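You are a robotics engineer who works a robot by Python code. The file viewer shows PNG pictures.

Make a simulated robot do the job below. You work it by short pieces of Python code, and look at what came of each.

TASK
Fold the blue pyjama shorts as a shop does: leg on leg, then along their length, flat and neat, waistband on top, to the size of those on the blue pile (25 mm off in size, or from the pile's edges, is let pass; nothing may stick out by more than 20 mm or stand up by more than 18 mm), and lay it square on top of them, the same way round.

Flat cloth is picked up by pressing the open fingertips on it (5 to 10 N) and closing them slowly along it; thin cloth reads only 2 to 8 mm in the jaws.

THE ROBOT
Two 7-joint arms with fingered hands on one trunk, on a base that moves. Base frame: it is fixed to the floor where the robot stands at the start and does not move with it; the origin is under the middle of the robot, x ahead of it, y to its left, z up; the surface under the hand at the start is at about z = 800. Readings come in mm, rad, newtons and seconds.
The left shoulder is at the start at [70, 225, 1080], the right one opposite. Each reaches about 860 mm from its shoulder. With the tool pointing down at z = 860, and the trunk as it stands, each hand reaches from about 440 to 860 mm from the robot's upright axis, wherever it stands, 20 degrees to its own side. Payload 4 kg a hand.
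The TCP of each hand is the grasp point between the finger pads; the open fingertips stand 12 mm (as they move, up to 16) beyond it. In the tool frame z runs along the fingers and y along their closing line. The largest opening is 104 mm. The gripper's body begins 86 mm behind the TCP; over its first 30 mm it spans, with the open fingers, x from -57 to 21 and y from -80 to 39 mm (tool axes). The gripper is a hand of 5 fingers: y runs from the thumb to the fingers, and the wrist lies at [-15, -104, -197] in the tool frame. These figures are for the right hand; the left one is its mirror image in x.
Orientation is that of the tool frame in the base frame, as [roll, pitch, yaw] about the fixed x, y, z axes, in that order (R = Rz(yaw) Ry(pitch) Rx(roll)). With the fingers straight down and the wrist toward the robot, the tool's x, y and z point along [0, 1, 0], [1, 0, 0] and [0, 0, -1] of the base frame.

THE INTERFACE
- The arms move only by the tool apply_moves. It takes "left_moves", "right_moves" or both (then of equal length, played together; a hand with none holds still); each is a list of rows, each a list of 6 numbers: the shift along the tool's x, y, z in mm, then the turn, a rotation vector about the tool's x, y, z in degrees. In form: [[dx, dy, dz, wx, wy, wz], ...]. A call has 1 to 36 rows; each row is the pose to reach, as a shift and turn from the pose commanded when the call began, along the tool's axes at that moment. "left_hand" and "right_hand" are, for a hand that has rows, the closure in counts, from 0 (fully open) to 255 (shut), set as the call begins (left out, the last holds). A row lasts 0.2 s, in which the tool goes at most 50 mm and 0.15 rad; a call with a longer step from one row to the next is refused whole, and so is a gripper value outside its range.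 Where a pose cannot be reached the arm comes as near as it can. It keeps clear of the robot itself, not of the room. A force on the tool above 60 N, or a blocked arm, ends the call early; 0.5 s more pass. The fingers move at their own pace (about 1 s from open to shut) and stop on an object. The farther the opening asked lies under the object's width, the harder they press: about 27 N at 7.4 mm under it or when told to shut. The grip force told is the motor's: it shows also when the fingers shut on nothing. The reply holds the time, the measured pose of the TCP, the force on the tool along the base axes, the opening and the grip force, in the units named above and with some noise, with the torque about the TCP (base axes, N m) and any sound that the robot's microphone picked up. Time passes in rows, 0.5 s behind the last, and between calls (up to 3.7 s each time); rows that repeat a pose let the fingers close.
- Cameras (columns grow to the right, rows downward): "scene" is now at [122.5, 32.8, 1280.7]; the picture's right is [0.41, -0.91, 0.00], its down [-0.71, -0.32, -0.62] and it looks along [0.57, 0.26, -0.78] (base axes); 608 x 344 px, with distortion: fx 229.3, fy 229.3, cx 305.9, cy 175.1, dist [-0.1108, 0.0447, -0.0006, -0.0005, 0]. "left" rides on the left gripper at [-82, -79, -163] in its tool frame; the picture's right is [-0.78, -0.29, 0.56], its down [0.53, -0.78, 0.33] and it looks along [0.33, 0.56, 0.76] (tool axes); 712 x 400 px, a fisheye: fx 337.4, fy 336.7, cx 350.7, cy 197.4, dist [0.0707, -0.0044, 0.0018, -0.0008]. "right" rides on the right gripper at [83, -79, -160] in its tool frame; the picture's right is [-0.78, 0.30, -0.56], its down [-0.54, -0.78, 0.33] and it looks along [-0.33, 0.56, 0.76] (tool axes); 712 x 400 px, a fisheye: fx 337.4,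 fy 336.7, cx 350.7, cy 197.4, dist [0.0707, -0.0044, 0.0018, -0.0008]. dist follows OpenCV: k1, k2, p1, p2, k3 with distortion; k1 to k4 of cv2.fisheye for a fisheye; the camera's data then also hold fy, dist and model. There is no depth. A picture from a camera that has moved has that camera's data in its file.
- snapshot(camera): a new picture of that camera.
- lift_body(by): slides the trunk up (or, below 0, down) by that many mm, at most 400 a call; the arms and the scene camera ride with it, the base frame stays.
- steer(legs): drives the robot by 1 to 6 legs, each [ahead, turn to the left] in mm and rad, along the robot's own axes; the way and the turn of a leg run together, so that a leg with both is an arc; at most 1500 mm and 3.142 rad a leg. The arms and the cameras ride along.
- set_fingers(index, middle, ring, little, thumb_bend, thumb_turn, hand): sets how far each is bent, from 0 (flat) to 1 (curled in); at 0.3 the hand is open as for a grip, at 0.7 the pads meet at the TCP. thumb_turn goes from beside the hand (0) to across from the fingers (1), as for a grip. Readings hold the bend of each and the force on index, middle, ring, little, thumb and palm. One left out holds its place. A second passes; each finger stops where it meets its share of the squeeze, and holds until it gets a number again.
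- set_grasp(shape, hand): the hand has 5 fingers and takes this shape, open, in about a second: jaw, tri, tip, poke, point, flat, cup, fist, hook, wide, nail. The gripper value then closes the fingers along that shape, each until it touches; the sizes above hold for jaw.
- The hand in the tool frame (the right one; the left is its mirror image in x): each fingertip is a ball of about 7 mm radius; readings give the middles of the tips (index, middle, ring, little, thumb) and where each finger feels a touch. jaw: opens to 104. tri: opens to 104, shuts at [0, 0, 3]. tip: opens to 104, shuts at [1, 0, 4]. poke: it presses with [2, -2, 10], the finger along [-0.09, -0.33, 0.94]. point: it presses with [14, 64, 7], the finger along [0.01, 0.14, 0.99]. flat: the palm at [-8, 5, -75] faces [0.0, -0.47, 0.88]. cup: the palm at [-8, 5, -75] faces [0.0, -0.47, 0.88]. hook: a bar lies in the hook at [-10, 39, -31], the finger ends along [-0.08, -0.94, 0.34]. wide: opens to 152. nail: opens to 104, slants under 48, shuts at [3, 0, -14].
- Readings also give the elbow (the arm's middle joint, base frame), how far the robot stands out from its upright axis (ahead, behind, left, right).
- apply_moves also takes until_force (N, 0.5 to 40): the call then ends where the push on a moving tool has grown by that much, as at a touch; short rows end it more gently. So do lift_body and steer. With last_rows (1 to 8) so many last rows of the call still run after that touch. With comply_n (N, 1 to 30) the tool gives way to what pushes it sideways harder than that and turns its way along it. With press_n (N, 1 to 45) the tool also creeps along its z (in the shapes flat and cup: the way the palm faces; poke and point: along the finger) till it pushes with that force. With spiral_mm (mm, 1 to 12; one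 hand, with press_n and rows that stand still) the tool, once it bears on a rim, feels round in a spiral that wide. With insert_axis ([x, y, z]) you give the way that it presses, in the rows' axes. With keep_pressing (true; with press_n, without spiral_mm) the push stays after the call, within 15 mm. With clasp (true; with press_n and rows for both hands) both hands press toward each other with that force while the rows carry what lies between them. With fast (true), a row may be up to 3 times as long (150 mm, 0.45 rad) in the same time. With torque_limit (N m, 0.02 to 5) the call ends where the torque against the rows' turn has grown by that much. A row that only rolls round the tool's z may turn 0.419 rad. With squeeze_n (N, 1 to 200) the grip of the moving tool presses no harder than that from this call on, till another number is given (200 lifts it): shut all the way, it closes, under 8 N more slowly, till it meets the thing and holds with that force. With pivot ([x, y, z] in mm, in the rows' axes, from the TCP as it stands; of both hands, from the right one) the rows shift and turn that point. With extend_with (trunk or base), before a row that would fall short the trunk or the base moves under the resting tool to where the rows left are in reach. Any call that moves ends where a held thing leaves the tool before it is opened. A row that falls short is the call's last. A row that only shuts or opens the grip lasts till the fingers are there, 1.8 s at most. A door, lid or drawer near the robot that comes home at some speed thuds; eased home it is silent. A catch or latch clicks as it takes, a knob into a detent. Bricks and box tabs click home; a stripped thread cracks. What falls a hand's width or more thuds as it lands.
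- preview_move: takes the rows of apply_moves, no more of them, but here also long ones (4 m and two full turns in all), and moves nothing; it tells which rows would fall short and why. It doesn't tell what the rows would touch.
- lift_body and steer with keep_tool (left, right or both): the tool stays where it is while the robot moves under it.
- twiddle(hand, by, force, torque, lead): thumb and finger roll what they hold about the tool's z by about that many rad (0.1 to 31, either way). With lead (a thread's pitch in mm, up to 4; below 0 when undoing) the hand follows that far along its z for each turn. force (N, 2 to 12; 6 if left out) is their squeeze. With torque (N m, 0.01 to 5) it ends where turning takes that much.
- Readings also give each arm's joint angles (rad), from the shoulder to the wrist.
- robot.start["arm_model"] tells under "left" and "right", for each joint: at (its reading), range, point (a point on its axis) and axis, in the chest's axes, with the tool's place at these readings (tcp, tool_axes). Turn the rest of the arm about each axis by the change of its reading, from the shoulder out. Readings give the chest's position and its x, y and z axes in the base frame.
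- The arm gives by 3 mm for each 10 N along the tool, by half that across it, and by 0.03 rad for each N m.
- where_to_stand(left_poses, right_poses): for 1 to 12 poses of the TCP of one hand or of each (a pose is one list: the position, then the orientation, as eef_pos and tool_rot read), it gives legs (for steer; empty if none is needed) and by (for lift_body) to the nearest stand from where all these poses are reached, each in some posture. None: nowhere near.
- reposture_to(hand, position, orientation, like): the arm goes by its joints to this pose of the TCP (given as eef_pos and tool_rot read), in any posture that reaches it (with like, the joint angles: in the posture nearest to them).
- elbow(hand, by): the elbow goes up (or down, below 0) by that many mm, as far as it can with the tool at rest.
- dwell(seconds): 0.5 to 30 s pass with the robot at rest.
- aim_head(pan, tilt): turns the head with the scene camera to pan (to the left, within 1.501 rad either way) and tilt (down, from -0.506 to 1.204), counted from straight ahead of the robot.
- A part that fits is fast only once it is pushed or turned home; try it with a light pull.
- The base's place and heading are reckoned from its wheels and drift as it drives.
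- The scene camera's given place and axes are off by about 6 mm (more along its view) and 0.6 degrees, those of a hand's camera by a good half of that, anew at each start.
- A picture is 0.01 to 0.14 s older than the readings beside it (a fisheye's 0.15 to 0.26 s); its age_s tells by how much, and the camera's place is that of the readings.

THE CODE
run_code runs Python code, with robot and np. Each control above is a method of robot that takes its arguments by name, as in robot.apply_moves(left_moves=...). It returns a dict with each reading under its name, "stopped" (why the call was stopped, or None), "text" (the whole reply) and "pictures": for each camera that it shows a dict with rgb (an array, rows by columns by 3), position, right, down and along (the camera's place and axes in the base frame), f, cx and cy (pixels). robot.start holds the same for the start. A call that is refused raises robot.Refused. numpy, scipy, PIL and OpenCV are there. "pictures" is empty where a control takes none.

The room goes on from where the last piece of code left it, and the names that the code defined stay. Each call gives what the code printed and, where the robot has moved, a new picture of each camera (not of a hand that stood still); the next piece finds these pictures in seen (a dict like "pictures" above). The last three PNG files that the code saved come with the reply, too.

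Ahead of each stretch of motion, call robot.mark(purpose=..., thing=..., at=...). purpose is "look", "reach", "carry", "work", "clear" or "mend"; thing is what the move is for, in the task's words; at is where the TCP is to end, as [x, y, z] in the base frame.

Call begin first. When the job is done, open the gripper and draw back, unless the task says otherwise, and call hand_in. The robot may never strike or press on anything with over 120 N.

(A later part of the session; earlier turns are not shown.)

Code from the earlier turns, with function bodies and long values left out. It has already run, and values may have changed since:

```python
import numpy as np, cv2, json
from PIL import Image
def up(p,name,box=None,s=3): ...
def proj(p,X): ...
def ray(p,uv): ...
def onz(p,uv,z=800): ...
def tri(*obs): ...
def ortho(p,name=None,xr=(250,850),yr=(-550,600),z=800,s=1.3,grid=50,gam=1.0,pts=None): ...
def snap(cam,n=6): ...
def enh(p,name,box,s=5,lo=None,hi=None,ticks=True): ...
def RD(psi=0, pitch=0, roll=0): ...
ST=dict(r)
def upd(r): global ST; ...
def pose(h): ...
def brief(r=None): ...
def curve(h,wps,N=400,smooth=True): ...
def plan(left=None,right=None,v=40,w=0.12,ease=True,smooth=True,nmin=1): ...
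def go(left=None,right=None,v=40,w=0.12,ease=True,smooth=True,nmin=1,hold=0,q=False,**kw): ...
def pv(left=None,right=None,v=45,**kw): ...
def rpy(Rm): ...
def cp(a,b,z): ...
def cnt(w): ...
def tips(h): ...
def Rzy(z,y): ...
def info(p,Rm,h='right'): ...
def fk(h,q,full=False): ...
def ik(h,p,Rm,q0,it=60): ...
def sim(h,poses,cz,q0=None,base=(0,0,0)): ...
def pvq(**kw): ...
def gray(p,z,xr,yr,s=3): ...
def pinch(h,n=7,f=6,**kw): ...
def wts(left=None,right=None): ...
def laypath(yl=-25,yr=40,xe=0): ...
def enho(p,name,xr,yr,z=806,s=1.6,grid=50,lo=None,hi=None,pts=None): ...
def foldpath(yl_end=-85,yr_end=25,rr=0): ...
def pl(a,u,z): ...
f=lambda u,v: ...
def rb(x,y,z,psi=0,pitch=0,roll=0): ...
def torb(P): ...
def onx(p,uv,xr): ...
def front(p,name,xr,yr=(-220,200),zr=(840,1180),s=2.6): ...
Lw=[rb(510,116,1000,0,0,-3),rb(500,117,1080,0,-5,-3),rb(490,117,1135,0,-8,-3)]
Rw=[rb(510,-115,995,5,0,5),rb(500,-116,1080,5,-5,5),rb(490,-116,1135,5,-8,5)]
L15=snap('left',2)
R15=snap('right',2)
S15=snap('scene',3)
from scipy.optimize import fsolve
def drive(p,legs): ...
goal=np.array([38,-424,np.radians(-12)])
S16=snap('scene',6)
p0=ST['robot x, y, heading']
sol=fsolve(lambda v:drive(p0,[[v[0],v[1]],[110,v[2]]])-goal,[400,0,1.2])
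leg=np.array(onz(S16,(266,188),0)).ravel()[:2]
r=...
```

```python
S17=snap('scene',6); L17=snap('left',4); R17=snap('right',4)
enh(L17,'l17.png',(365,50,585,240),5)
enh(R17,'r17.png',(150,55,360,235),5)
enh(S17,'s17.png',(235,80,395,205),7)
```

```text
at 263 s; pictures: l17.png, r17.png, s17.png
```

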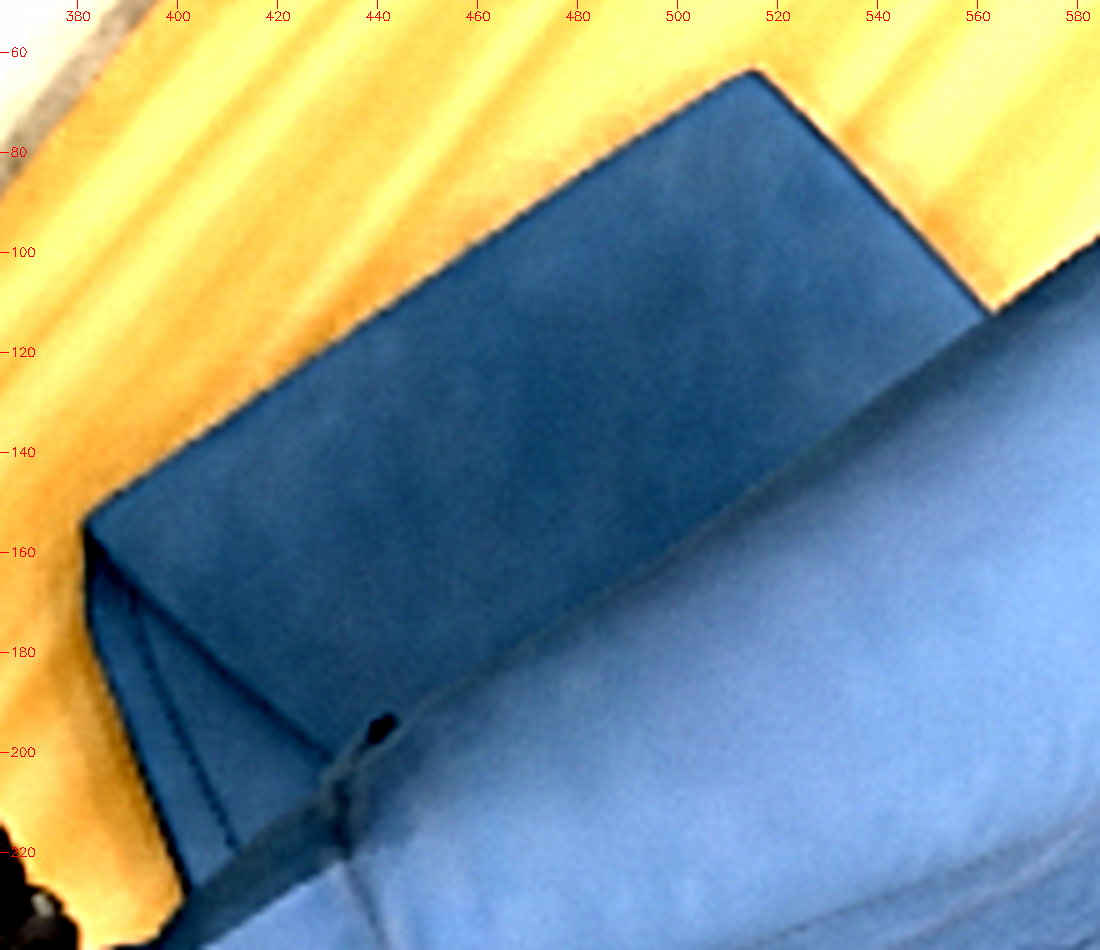

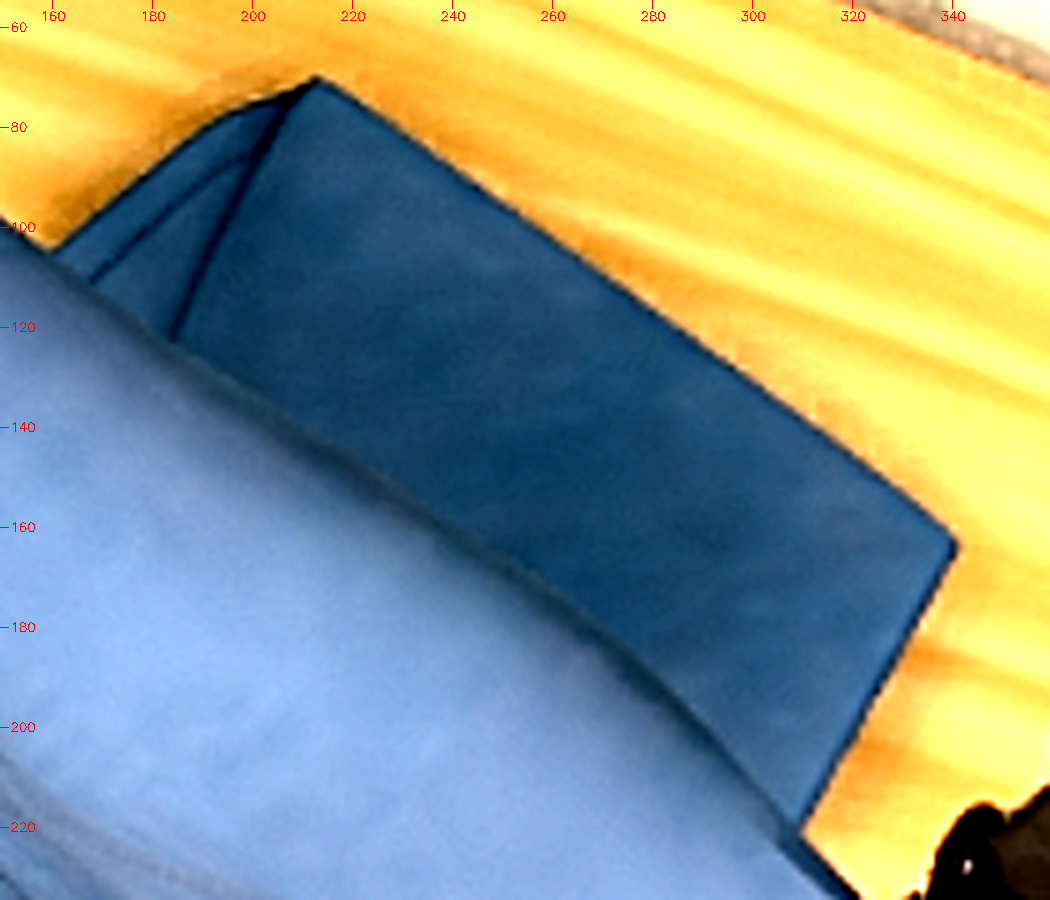

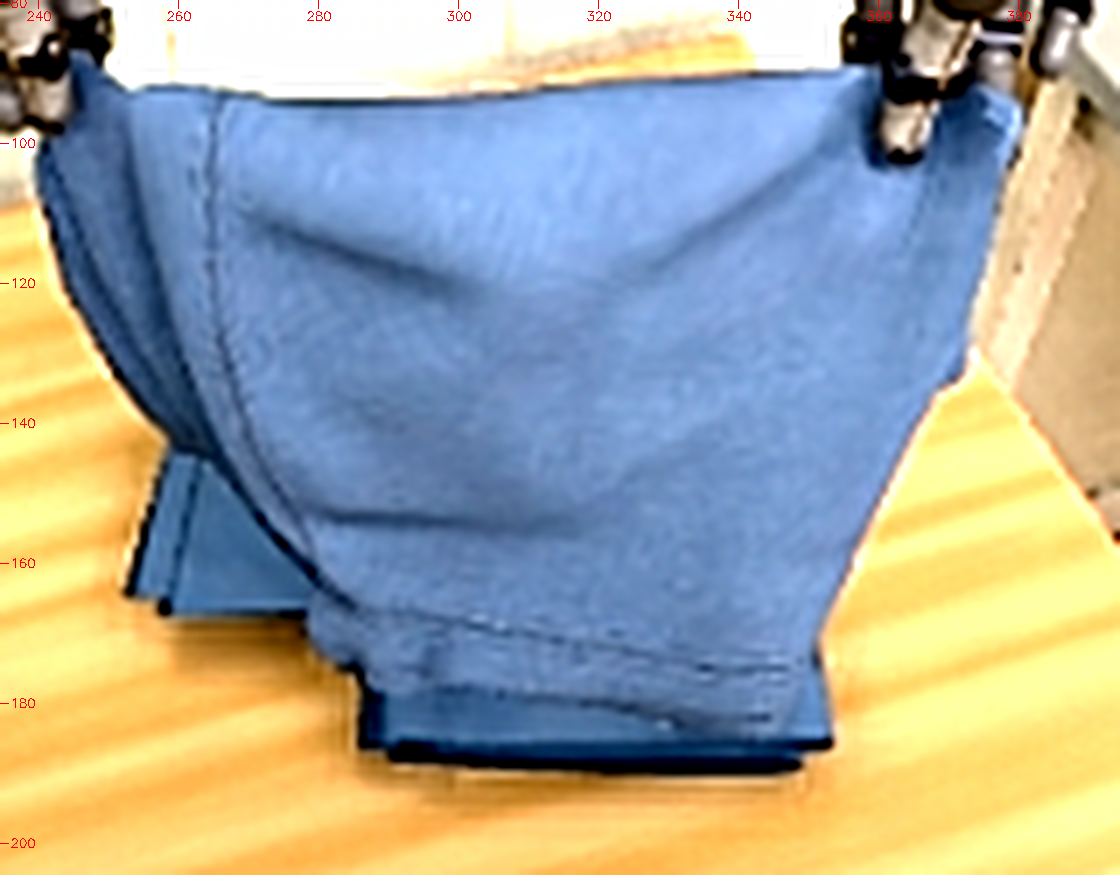

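```python
FR,e1=tri((L17,(515.3,63.3)),(R17,(341.3,163.3))); FL,e2=tri((L17,(381,153.5)),(R17,(213.3,70)))
print(FR,e1,FL,e2)
for z in (825,835,845):
    print(z,'FR',onz(L17,(515.3,63.3),z).round(),onz(R17,(341.3,163.3),z).round(),'FL',onz(L17,(381,153.5),z).round(),onz(R17,(213.3,70),z).round())
    print('  near R',onz(S17,(353.3,185),z).round(),'near L',onz(S17,(289,185),z).round(),'hem',onz(S17,(259,166),z).round(),onz(S17,(253.5,163.5),z-10).round(),'Redge',onz(R17,(310,221),z).round(),onz(L17,(563,112),z).round())
print('table: near low',onz(S17,(349,190),803).round(),onz(S17,(290,189),803).round())
print('S16',[onz(S16,uv,833).round().tolist() for uv in ((136.5,100.3),(81.5,149.5),(190,113.5),(158,151),(122.5,168),(115,173))])
print(tri((S16,(136.5,100.3)),(L17,(515.3,63.3)),(R17,(341.3,163.3))),tri((S16,(190,113.5)),(S17,(353.3,185))),tri((S16,(122.5,168)),(S17,(259,166))))
```

```text
[ 695.7 -717.8  860.4] [2.4, 2.4] [ 758.2 -473.6  854.9] [2.7, 2.7]
825 FR [ 711. -735.  825.] [ 718. -730.  825.] FL [ 774. -472.  825.] [ 782. -468.  825.]
  near R [ 453. -675.  825.] near L [ 500. -489.  825.] hem [ 590. -412.  825.] [ 612. -395.  815.] Redge [ 601. -707.  825.] [ 598. -711.  825.]
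835 FR [ 706. -729.  835.] [ 713. -727.  835.] FL [ 768. -472.  835.] [ 775. -470.  835.]
  near R [ 448. -671.  835.] near L [ 494. -489.  835.] hem [ 583. -413.  835.] [ 604. -396.  825.] Redge [ 598. -704.  835.] [ 595. -707.  835.]
845 FR [ 701. -724.  845.] [ 707. -724.  845.] FL [ 761. -473.  845.] [ 768. -472.  845.]
  near R [ 443. -667.  845.] near L [ 488. -488.  845.] hem [ 575. -413.  845.] [ 597. -397.  835.] Redge [ 595. -701.  845.] [ 593. -702.  845.]
table: near low [ 450. -664.  803.] [ 498. -491.  803.]
S16 [[706.0, -725.0, 833.0], [768.0, -460.0, 833.0], [445.0, -667.0, 833.0], [485.0, -482.0, 833.0], [575.0, -403.0, 833.0], [589.0, -382.0, 833.0]]
(array([ 710.9, -729.5,  830.8]), [1.2, 3.8, 4.0]) (array([ 451.8, -674.8,  825.5]), [0.7, 0.7]) (array([ 594.7, -412.1,  816.6]), [1.5, 1.5])
at 263 s; pictures: none, as the robot has not moved
```

```python
O=np.array([709,-729.]); TH=-13.5; aa=np.array([np.cos(np.radians(TH)),np.sin(np.radians(TH))]); ua=np.array([-aa[1],aa[0]])
def pp(a,u,z,psi=0,pitch=0,roll=0): return (pl(a,u,z),RD(TH+psi,pitch,roll))
def topl(P):
    P=np.array(P,float); d=P[...,:2]-O; return np.stack([d@aa,d@ua,P[...,2]],-1).round(0)
PILE=np.array([[0,0],[1,266],[-194,278],[-194,205],[-225,186],[-263,184],[-265,-5]])
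def portho(p,name,z=835,ar=(-330,70),ur=(-70,350),s=2.6,lo=None,hi=None,outline=True):
    im=p['rgb'].astype(float); m=im[...,2]>im[...,0]+15; g=im[...,1]*.5+im[...,2]*.5
    lo=np.percentile(g[m],3)*0.5 if lo is None else lo; hi=np.percentile(g[m],99)*1.15 if hi is None else hi
    im=im+0.7*(im-cv2.GaussianBlur(im,(0,0),1.5)); im=(np.clip((im-lo)/(hi-lo),0,1)*255).astype(np.uint8)
    A,U=np.meshgrid(np.arange(ar[1],ar[0],-1/s),np.arange(ur[1],ur[0],-1/s),indexing='ij')
    P=np.concatenate([O+A[...,None]*aa+U[...,None]*ua,np.full(A.shape+(1,),z)],-1)
    uv=proj(p,P).astype(np.float32); o=np.ascontiguousarray(cv2.remap(im,uv[...,0],uv[...,1],cv2.INTER_CUBIC))
    px=lambda a,u:(int((ur[1]-u)*s),int((ar[1]-a)*s))
    for a in range(int(np.ceil(ar[0]/50))*50,ar[1],50):
        cv2.putText(o,str(a),(2,px(a,0)[1]+4),0,0.42,(255,0,0),1)
        for u in range(int(np.ceil(ur[0]/50))*50,ur[1],50): cv2.drawMarker(o,px(a,u),(255,0,0),0,5,1)
    for u in range(int(np.ceil(ur[0]/50))*50,ur[1],50): cv2.putText(o,str(u),(px(0,u)[0]-14,12),0,0.42,(255,0,0),1)
    if outline: cv2.polylines(o,[np.array([px(*q) for q in PILE])],True,(0,255,0),1)
    if name: Image.fromarray(o).save(name)
    return o
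def pair(aL,zL,aR,zR,uR,pit,sep=232):
    du=np.sqrt(sep**2-(aL-aR)**2-(zL-zR)**2)
    return pp(aL,uR+du,zL,0,pit,-3),pp(aR,uR,zR,5,pit,5)
print(topl(pose('left')[0]),topl(pose('right')[0]))
W=[pair(-236,1092,-234,1102,20,-8),pair(-226,1060,-222,1058,22,-9),pair(-208,1028,-203,990,34,-12),pair(-175,990,-165,955,38,-14)]
W2=[pair(-110,922,-92,898,40,-18),pair(-43,862,-13,862,38,-20)]
pvq(left=[w[0] for w in W+W2],right=[w[1] for w in W+W2],v=20)
robot.mark(purpose="carry",thing="blue pyjama shorts",at=pl(-28,152,862))
r=go(left=[w[0] for w in W],right=[w[1] for w in W],v=14)
S18=snap('scene',4); L18=snap('left',2); R18=snap('right',2)
up(S18,'s18.png',(200,60,420,230),5)
up(L18,'l18.png',(0,0,712,400),2); up(R18,'r18.png',(0,0,712,400),2)
```

```text
[-233.  255. 1135.] [-236.   22. 1136.]
21 ['every row is in reach']
t 266.9 stopped None
left [601.3, -428.8, 990.1] [-2.899, 0.054, 1.349] F [-1.3, 0.0, -0.4] w 0.0 g 26.8 ff [0.0, 0.0, 0.1, 0.0, 0.0, 0.1] elb [459.0, -100.0, 1153.0]
right [557.6, -652.6, 954.5] [-2.895, -0.085, 1.398] F [-0.6, 2.9, -1.2] w 0.0 g 27.2 ff [0.1, 0.0, 0.1, 0.0, 0.0, 0.1] elb [274.0, -887.0, 1136.0]
["left joints allow a turn about the tool's z of: [2.443, -2.443]", "right joints allow a turn about the tool's z of: [2.269, -0.524]"]
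at 267 s; pictures: scene, right, left, s18.png, l18.png, r18.png
```

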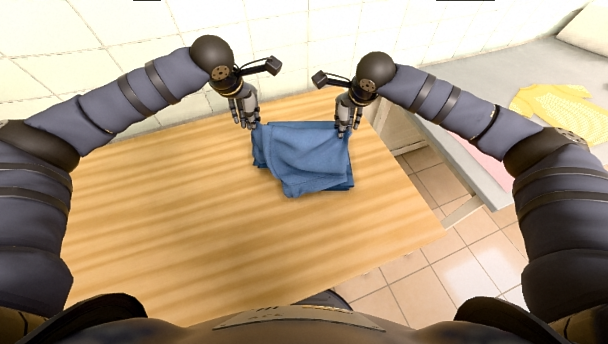

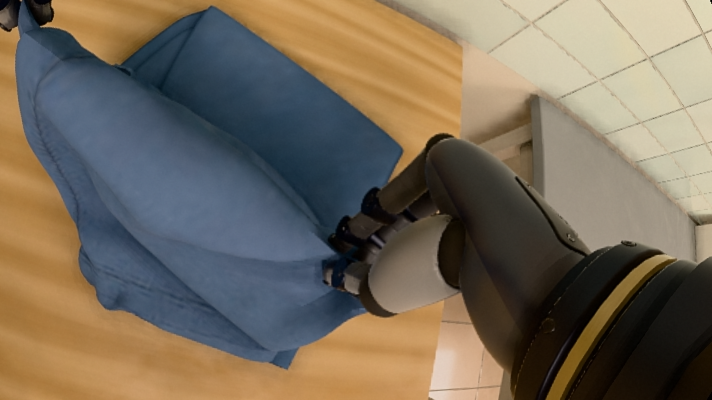

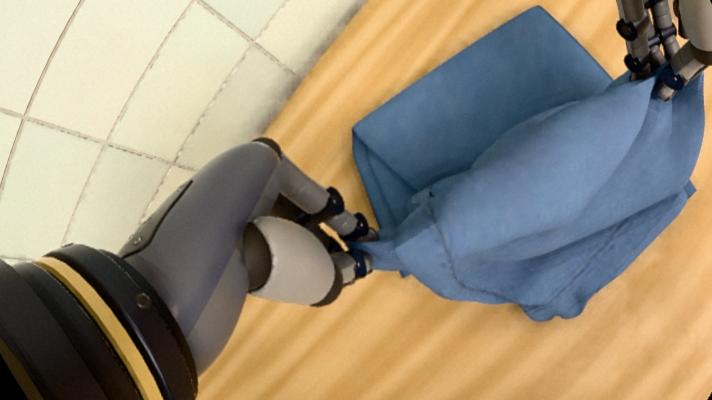

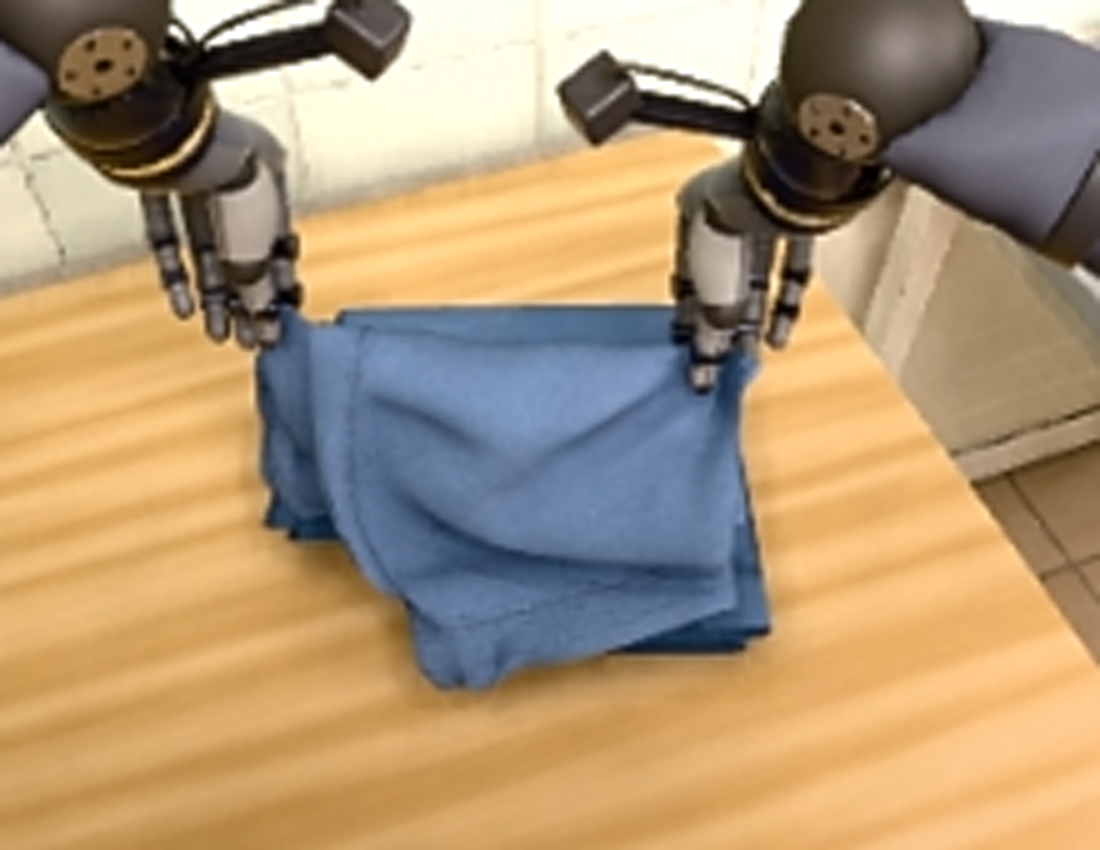

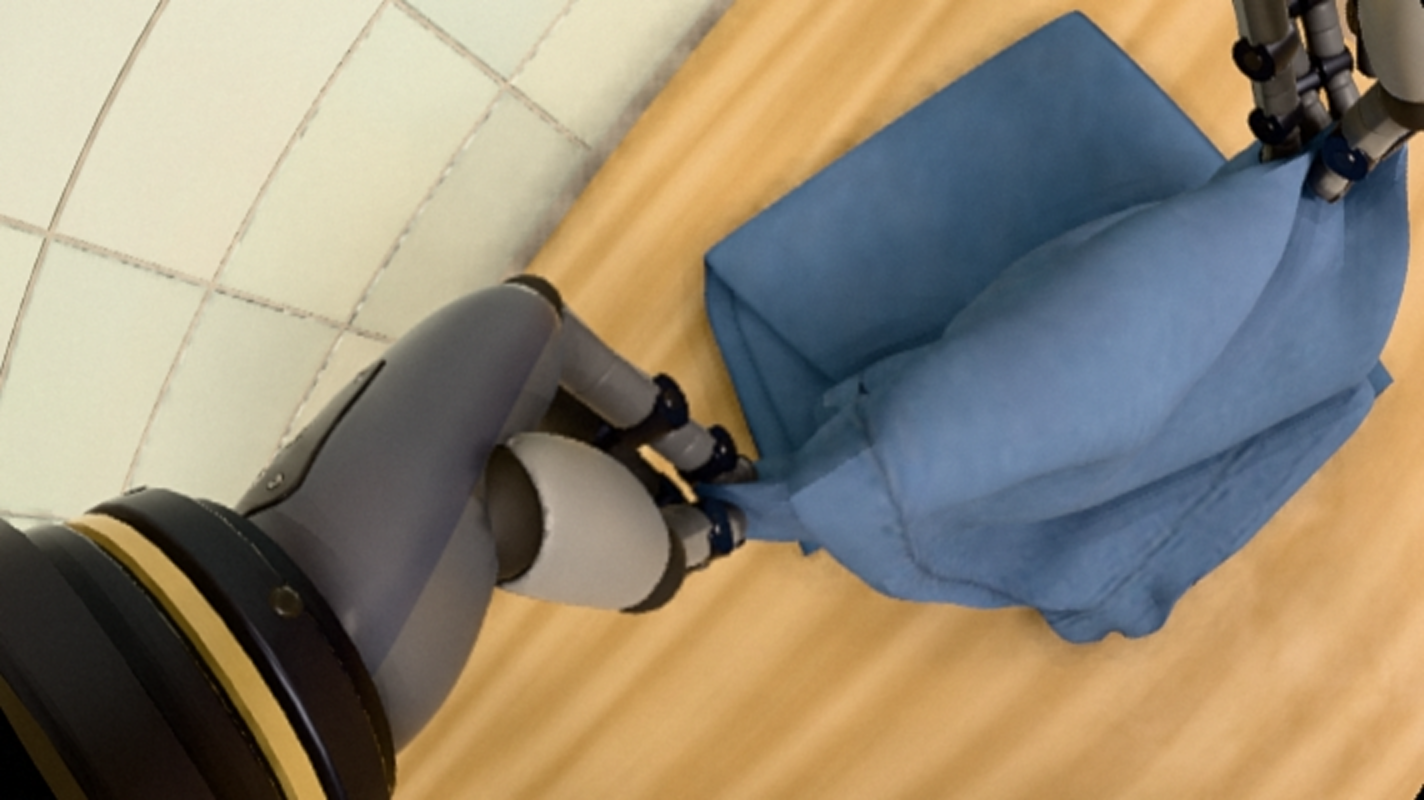

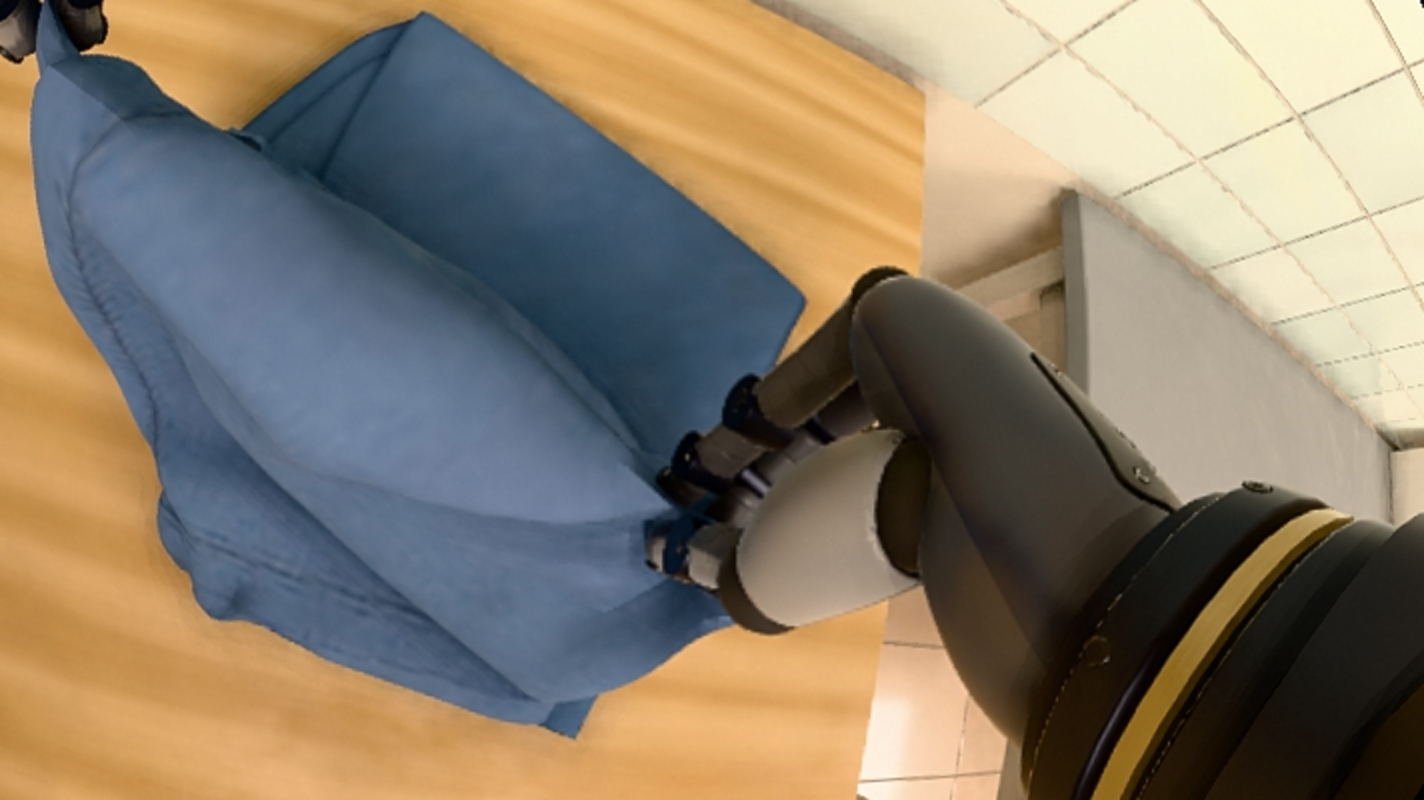

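```python
_=portho(S18,'s18o.png',z=835,ar=(-350,70)); _=portho(L18,'l18o.png',z=835,ar=(-350,70)); 
enh(S18,'s18.png',(240,110,370,210),9)
```

```text
at 267 s; pictures: s18o.png, l18o.png, s18.png
```

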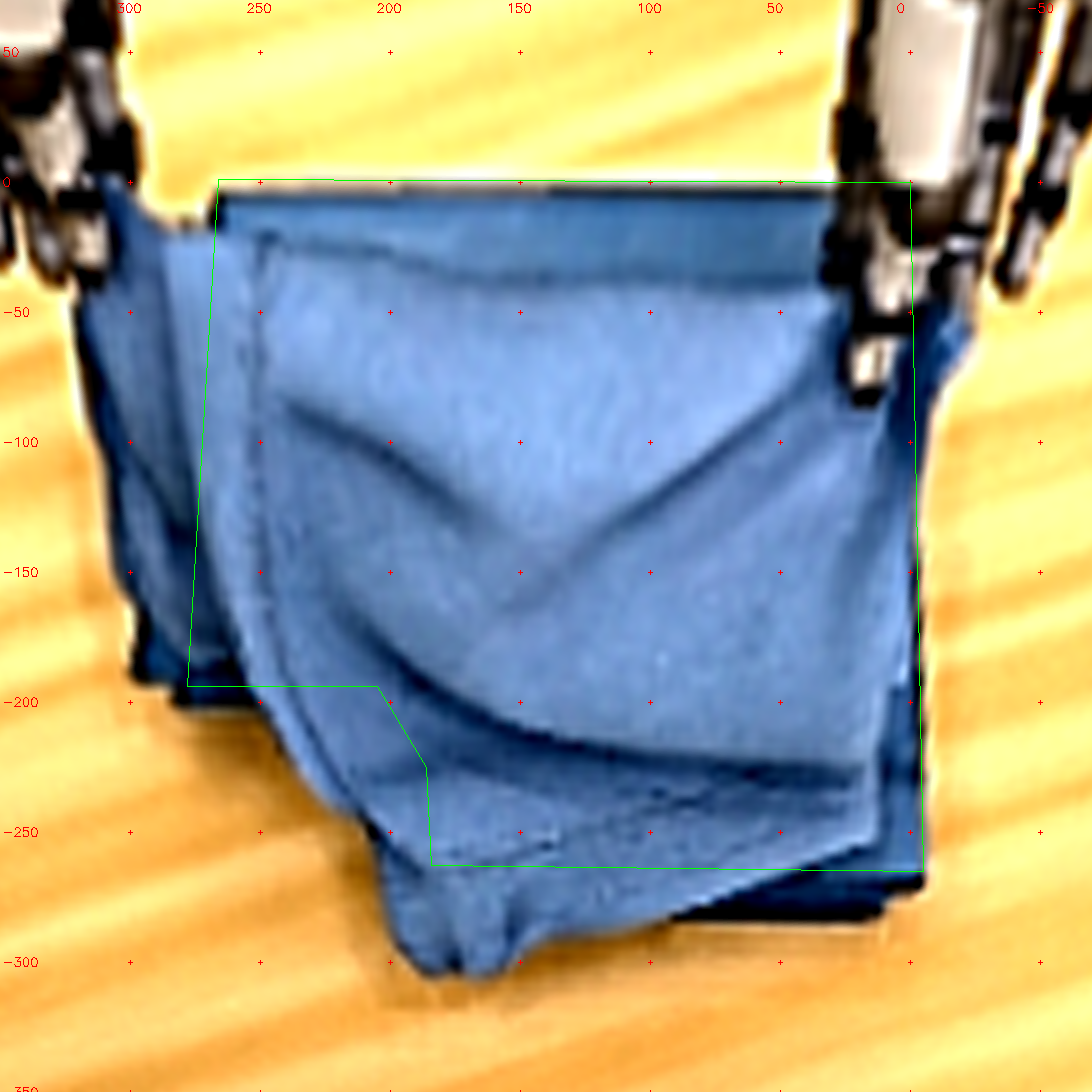

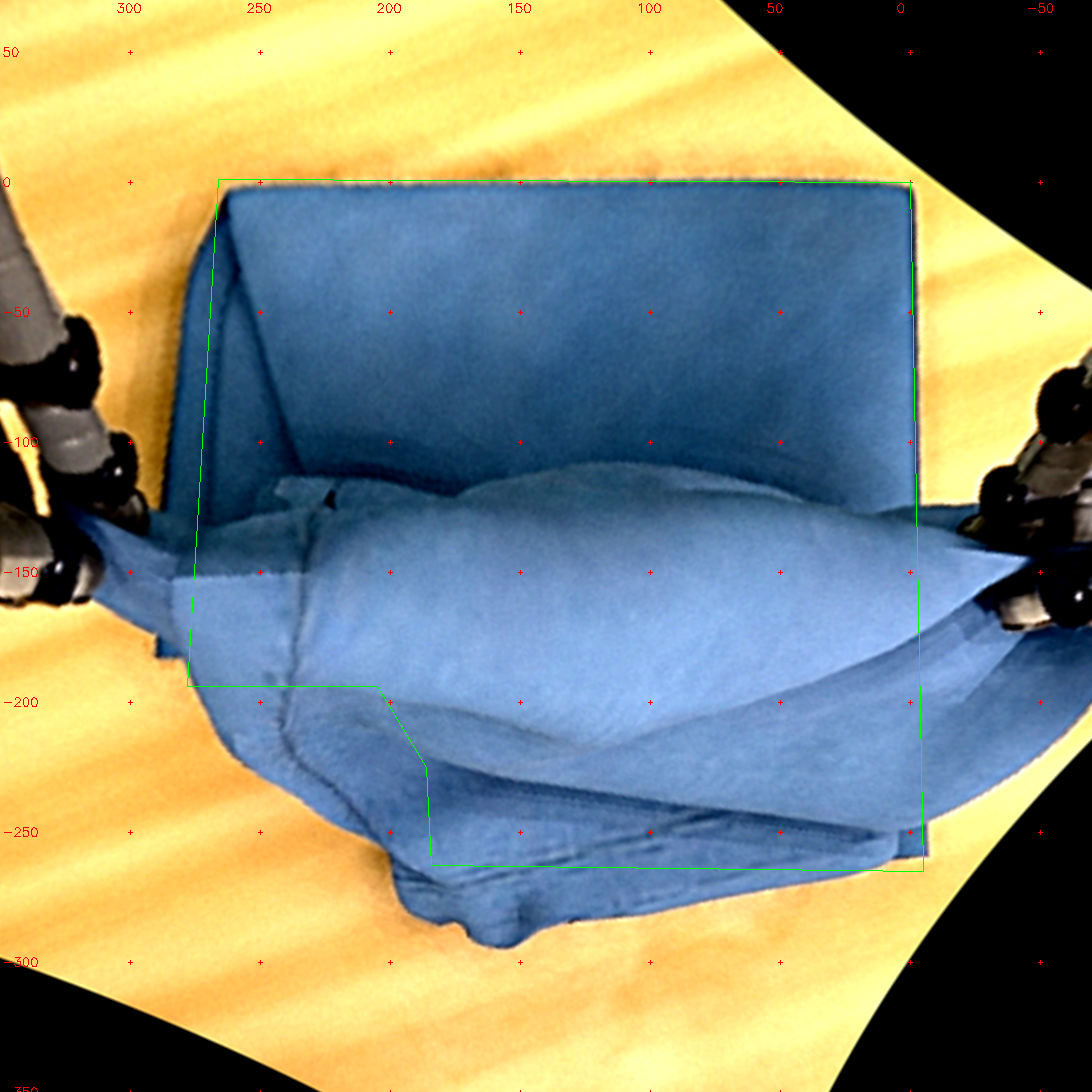

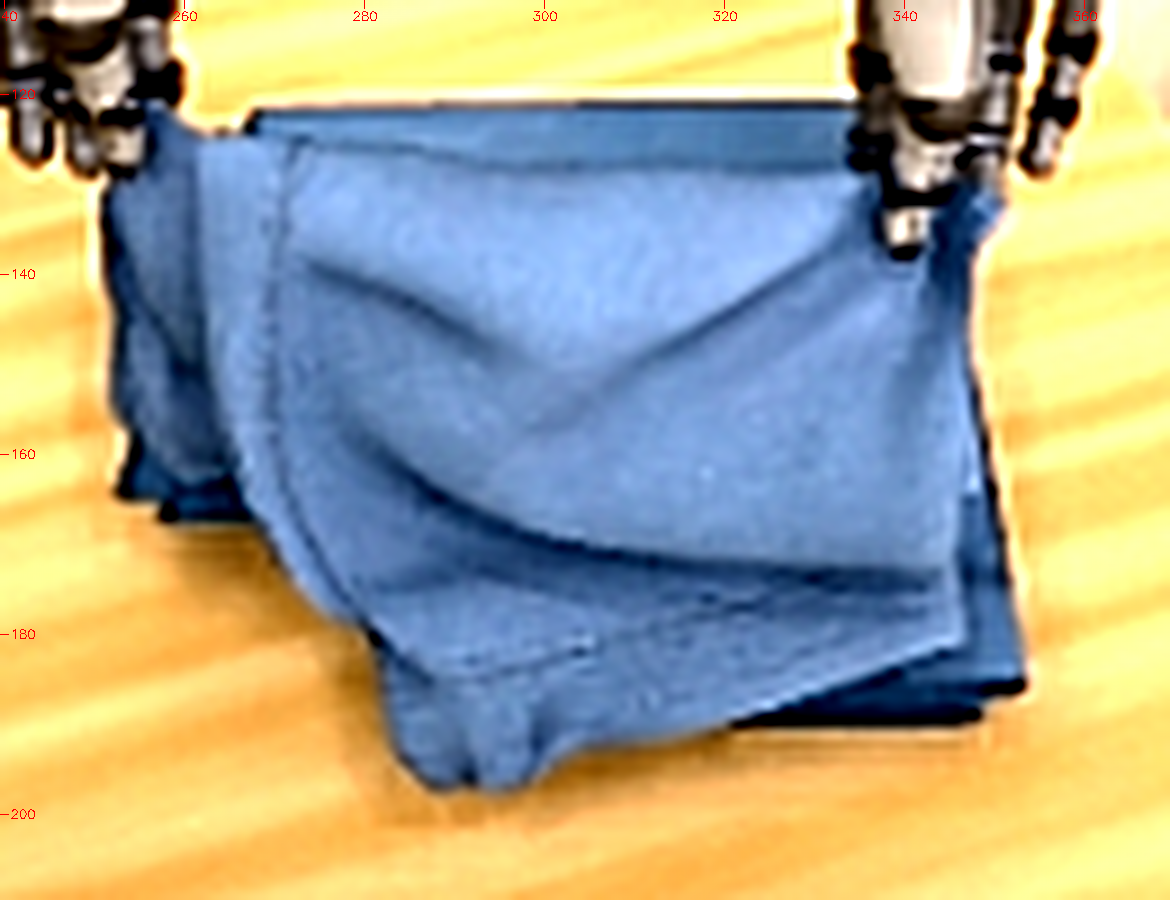

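```python
W2=[pair(-120,935,-98,912,36,-17),pair(-62,885,-35,880,34,-20)]
r=go(left=[w[0] for w in W2],right=[w[1] for w in W2],v=14)
S19=snap('scene',4); L19=snap('left',2); R19=snap('right',2)
_=portho(S19,'s19o.png',z=840,ar=(-350,70))
up(L19,'l19.png',(0,0,712,400),2); up(R19,'r19.png',(0,0,712,400),2)
```

```text
t 270.0 stopped None
left [710.5, -457.1, 884.9] [-2.789, 0.046, 1.35] F [0.1, -0.2, 1.4] w 0.0 g 27.4 ff [0.0, 0.0, 0.0, 0.1, 0.1, 0.0] elb [474.0, -200.0, 1121.0]
right [682.8, -687.9, 880.4] [-2.795, -0.084, 1.397] F [-0.4, 2.4, -0.1] w 0.0 g 27.1 ff [0.0, 0.0, 0.1, 0.1, 0.0, 0.1] elb [344.0, -780.0, 1130.0]
["left joints allow a turn about the tool's z of: [1.047, -1.047]", "right joints allow a turn about the tool's z of: [0.698, -0.175]"]
at 270 s; pictures: scene, right, left, s19o.png, l19.png, r19.png
```

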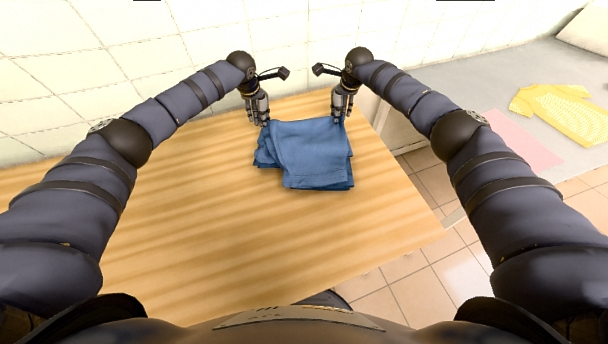

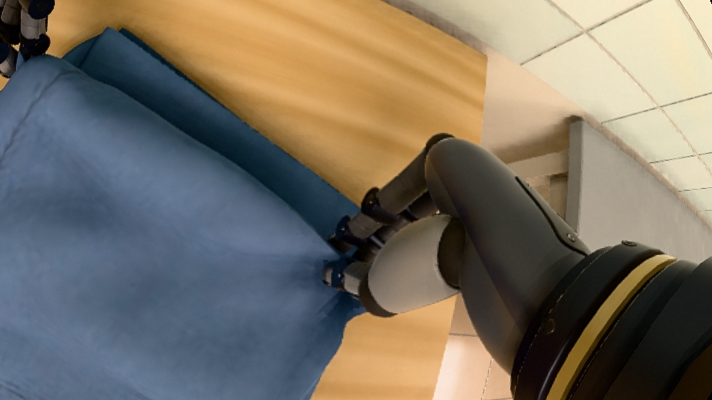

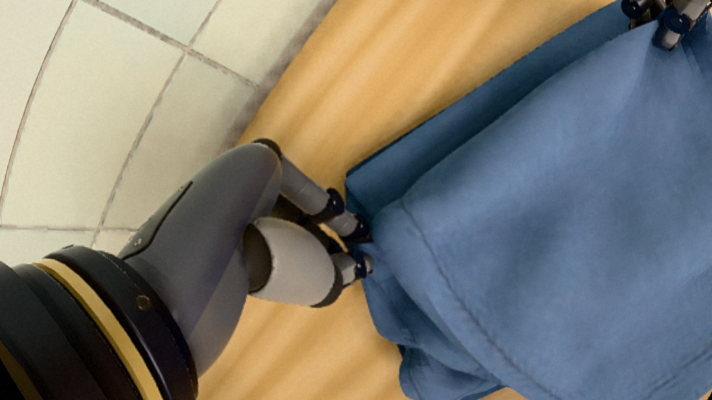

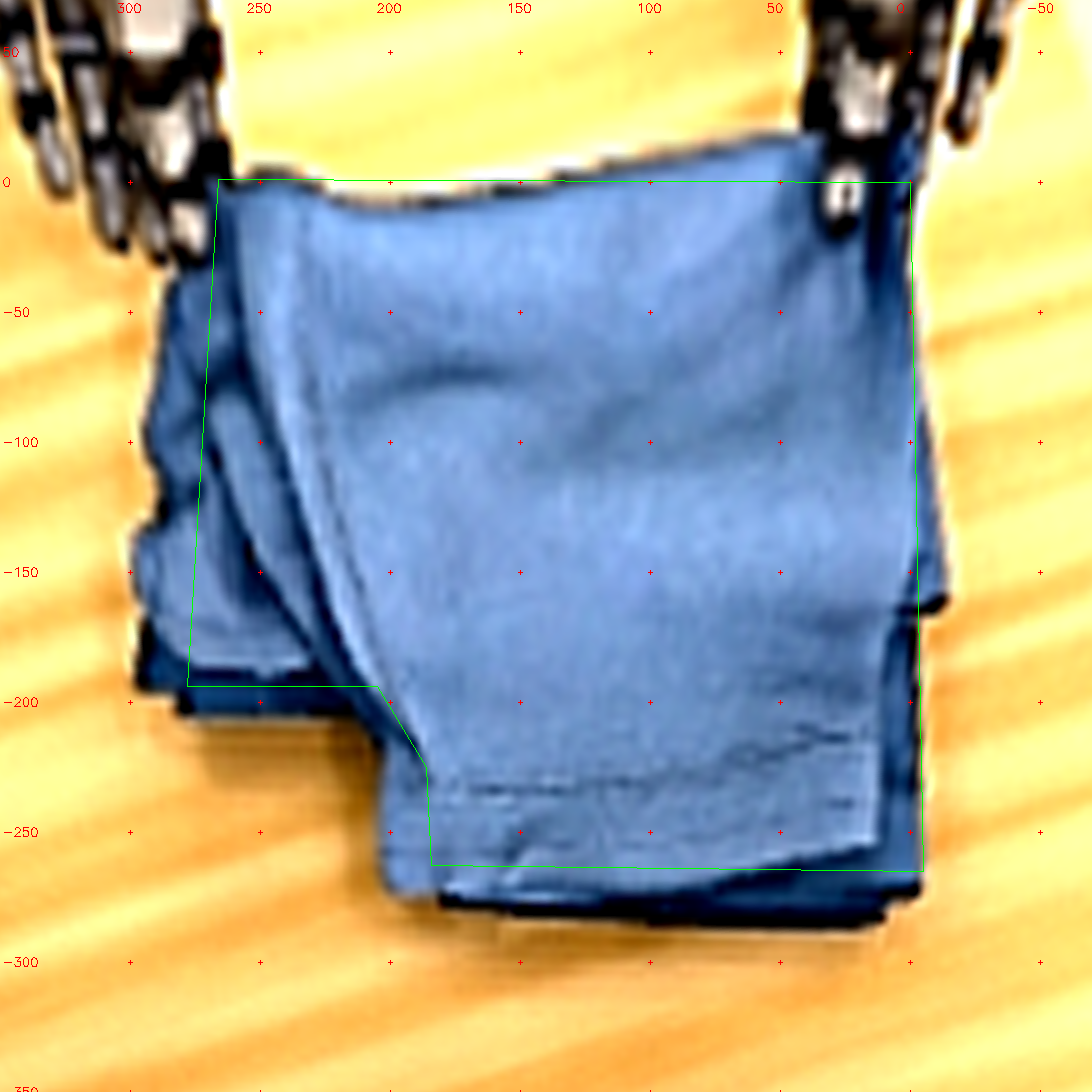

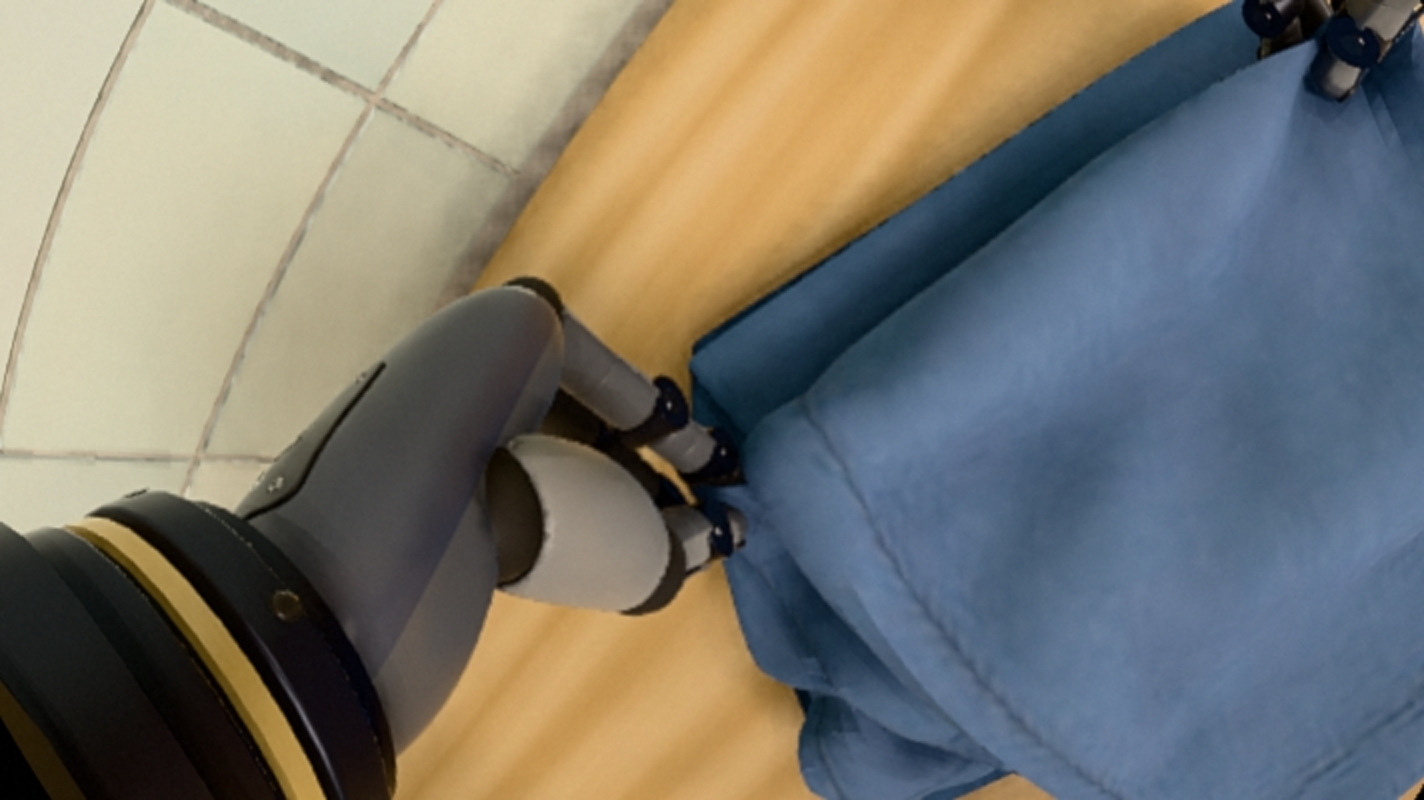

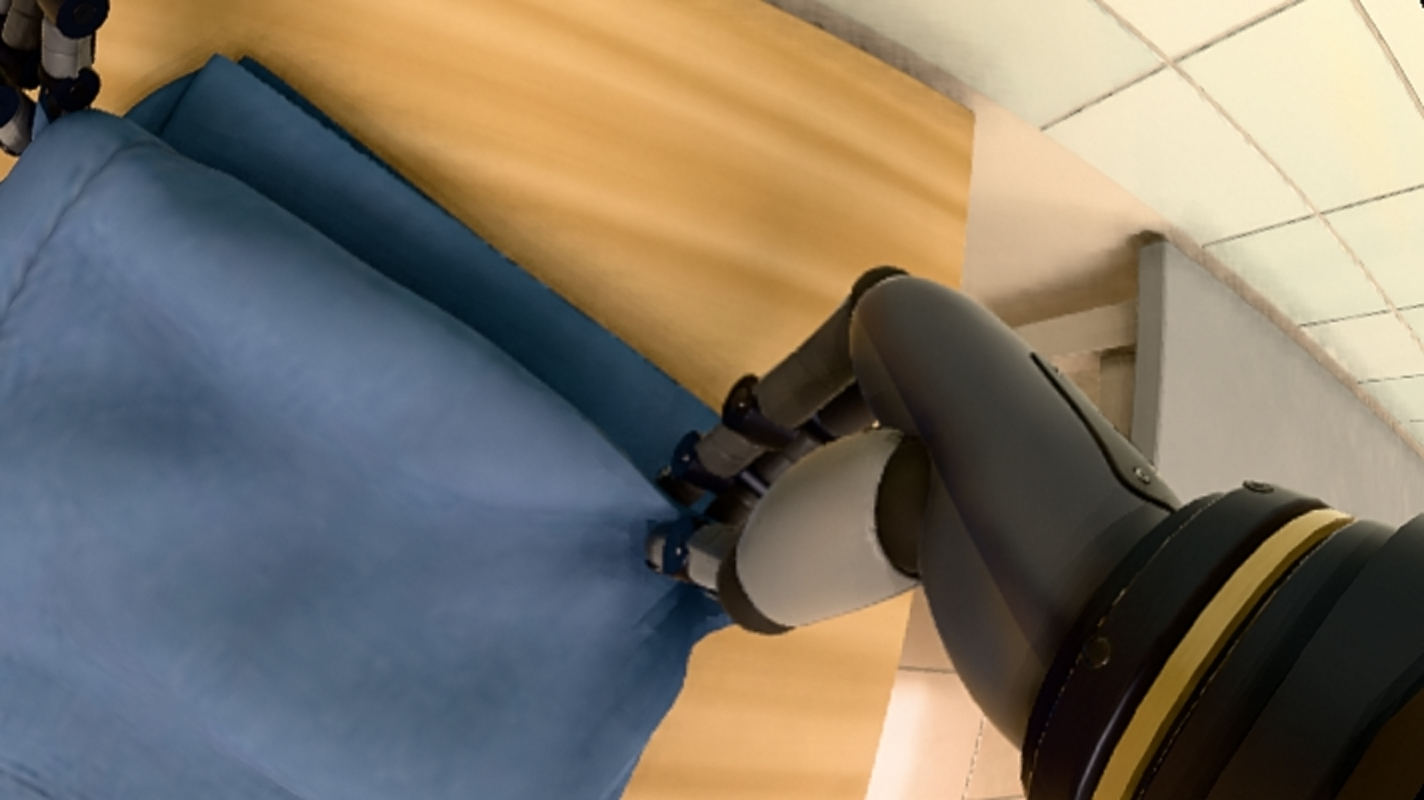

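```python
enh(S19,'s19.png',(240,105,370,200),9)
enh(L19,'l19.png',(320,160,560,400),4.5)
_=portho(R19,'r19o.png',z=860,ar=(-250,70))
print(topl(tips('left')),topl(tips('right')))
```

```text
[[-56. 256. 877.]
 [-69. 275. 886.]
 [-63. 292. 883.]
 [-57. 308. 893.]
 [-65. 265. 884.]] [[-35.  40. 877.]
 [-34.  21. 875.]
 [-35.   6. 879.]
 [-27. -10. 889.]
 [-50.  35. 884.]]
at 270 s; pictures: s19.png, l19.png, r19o.png
```

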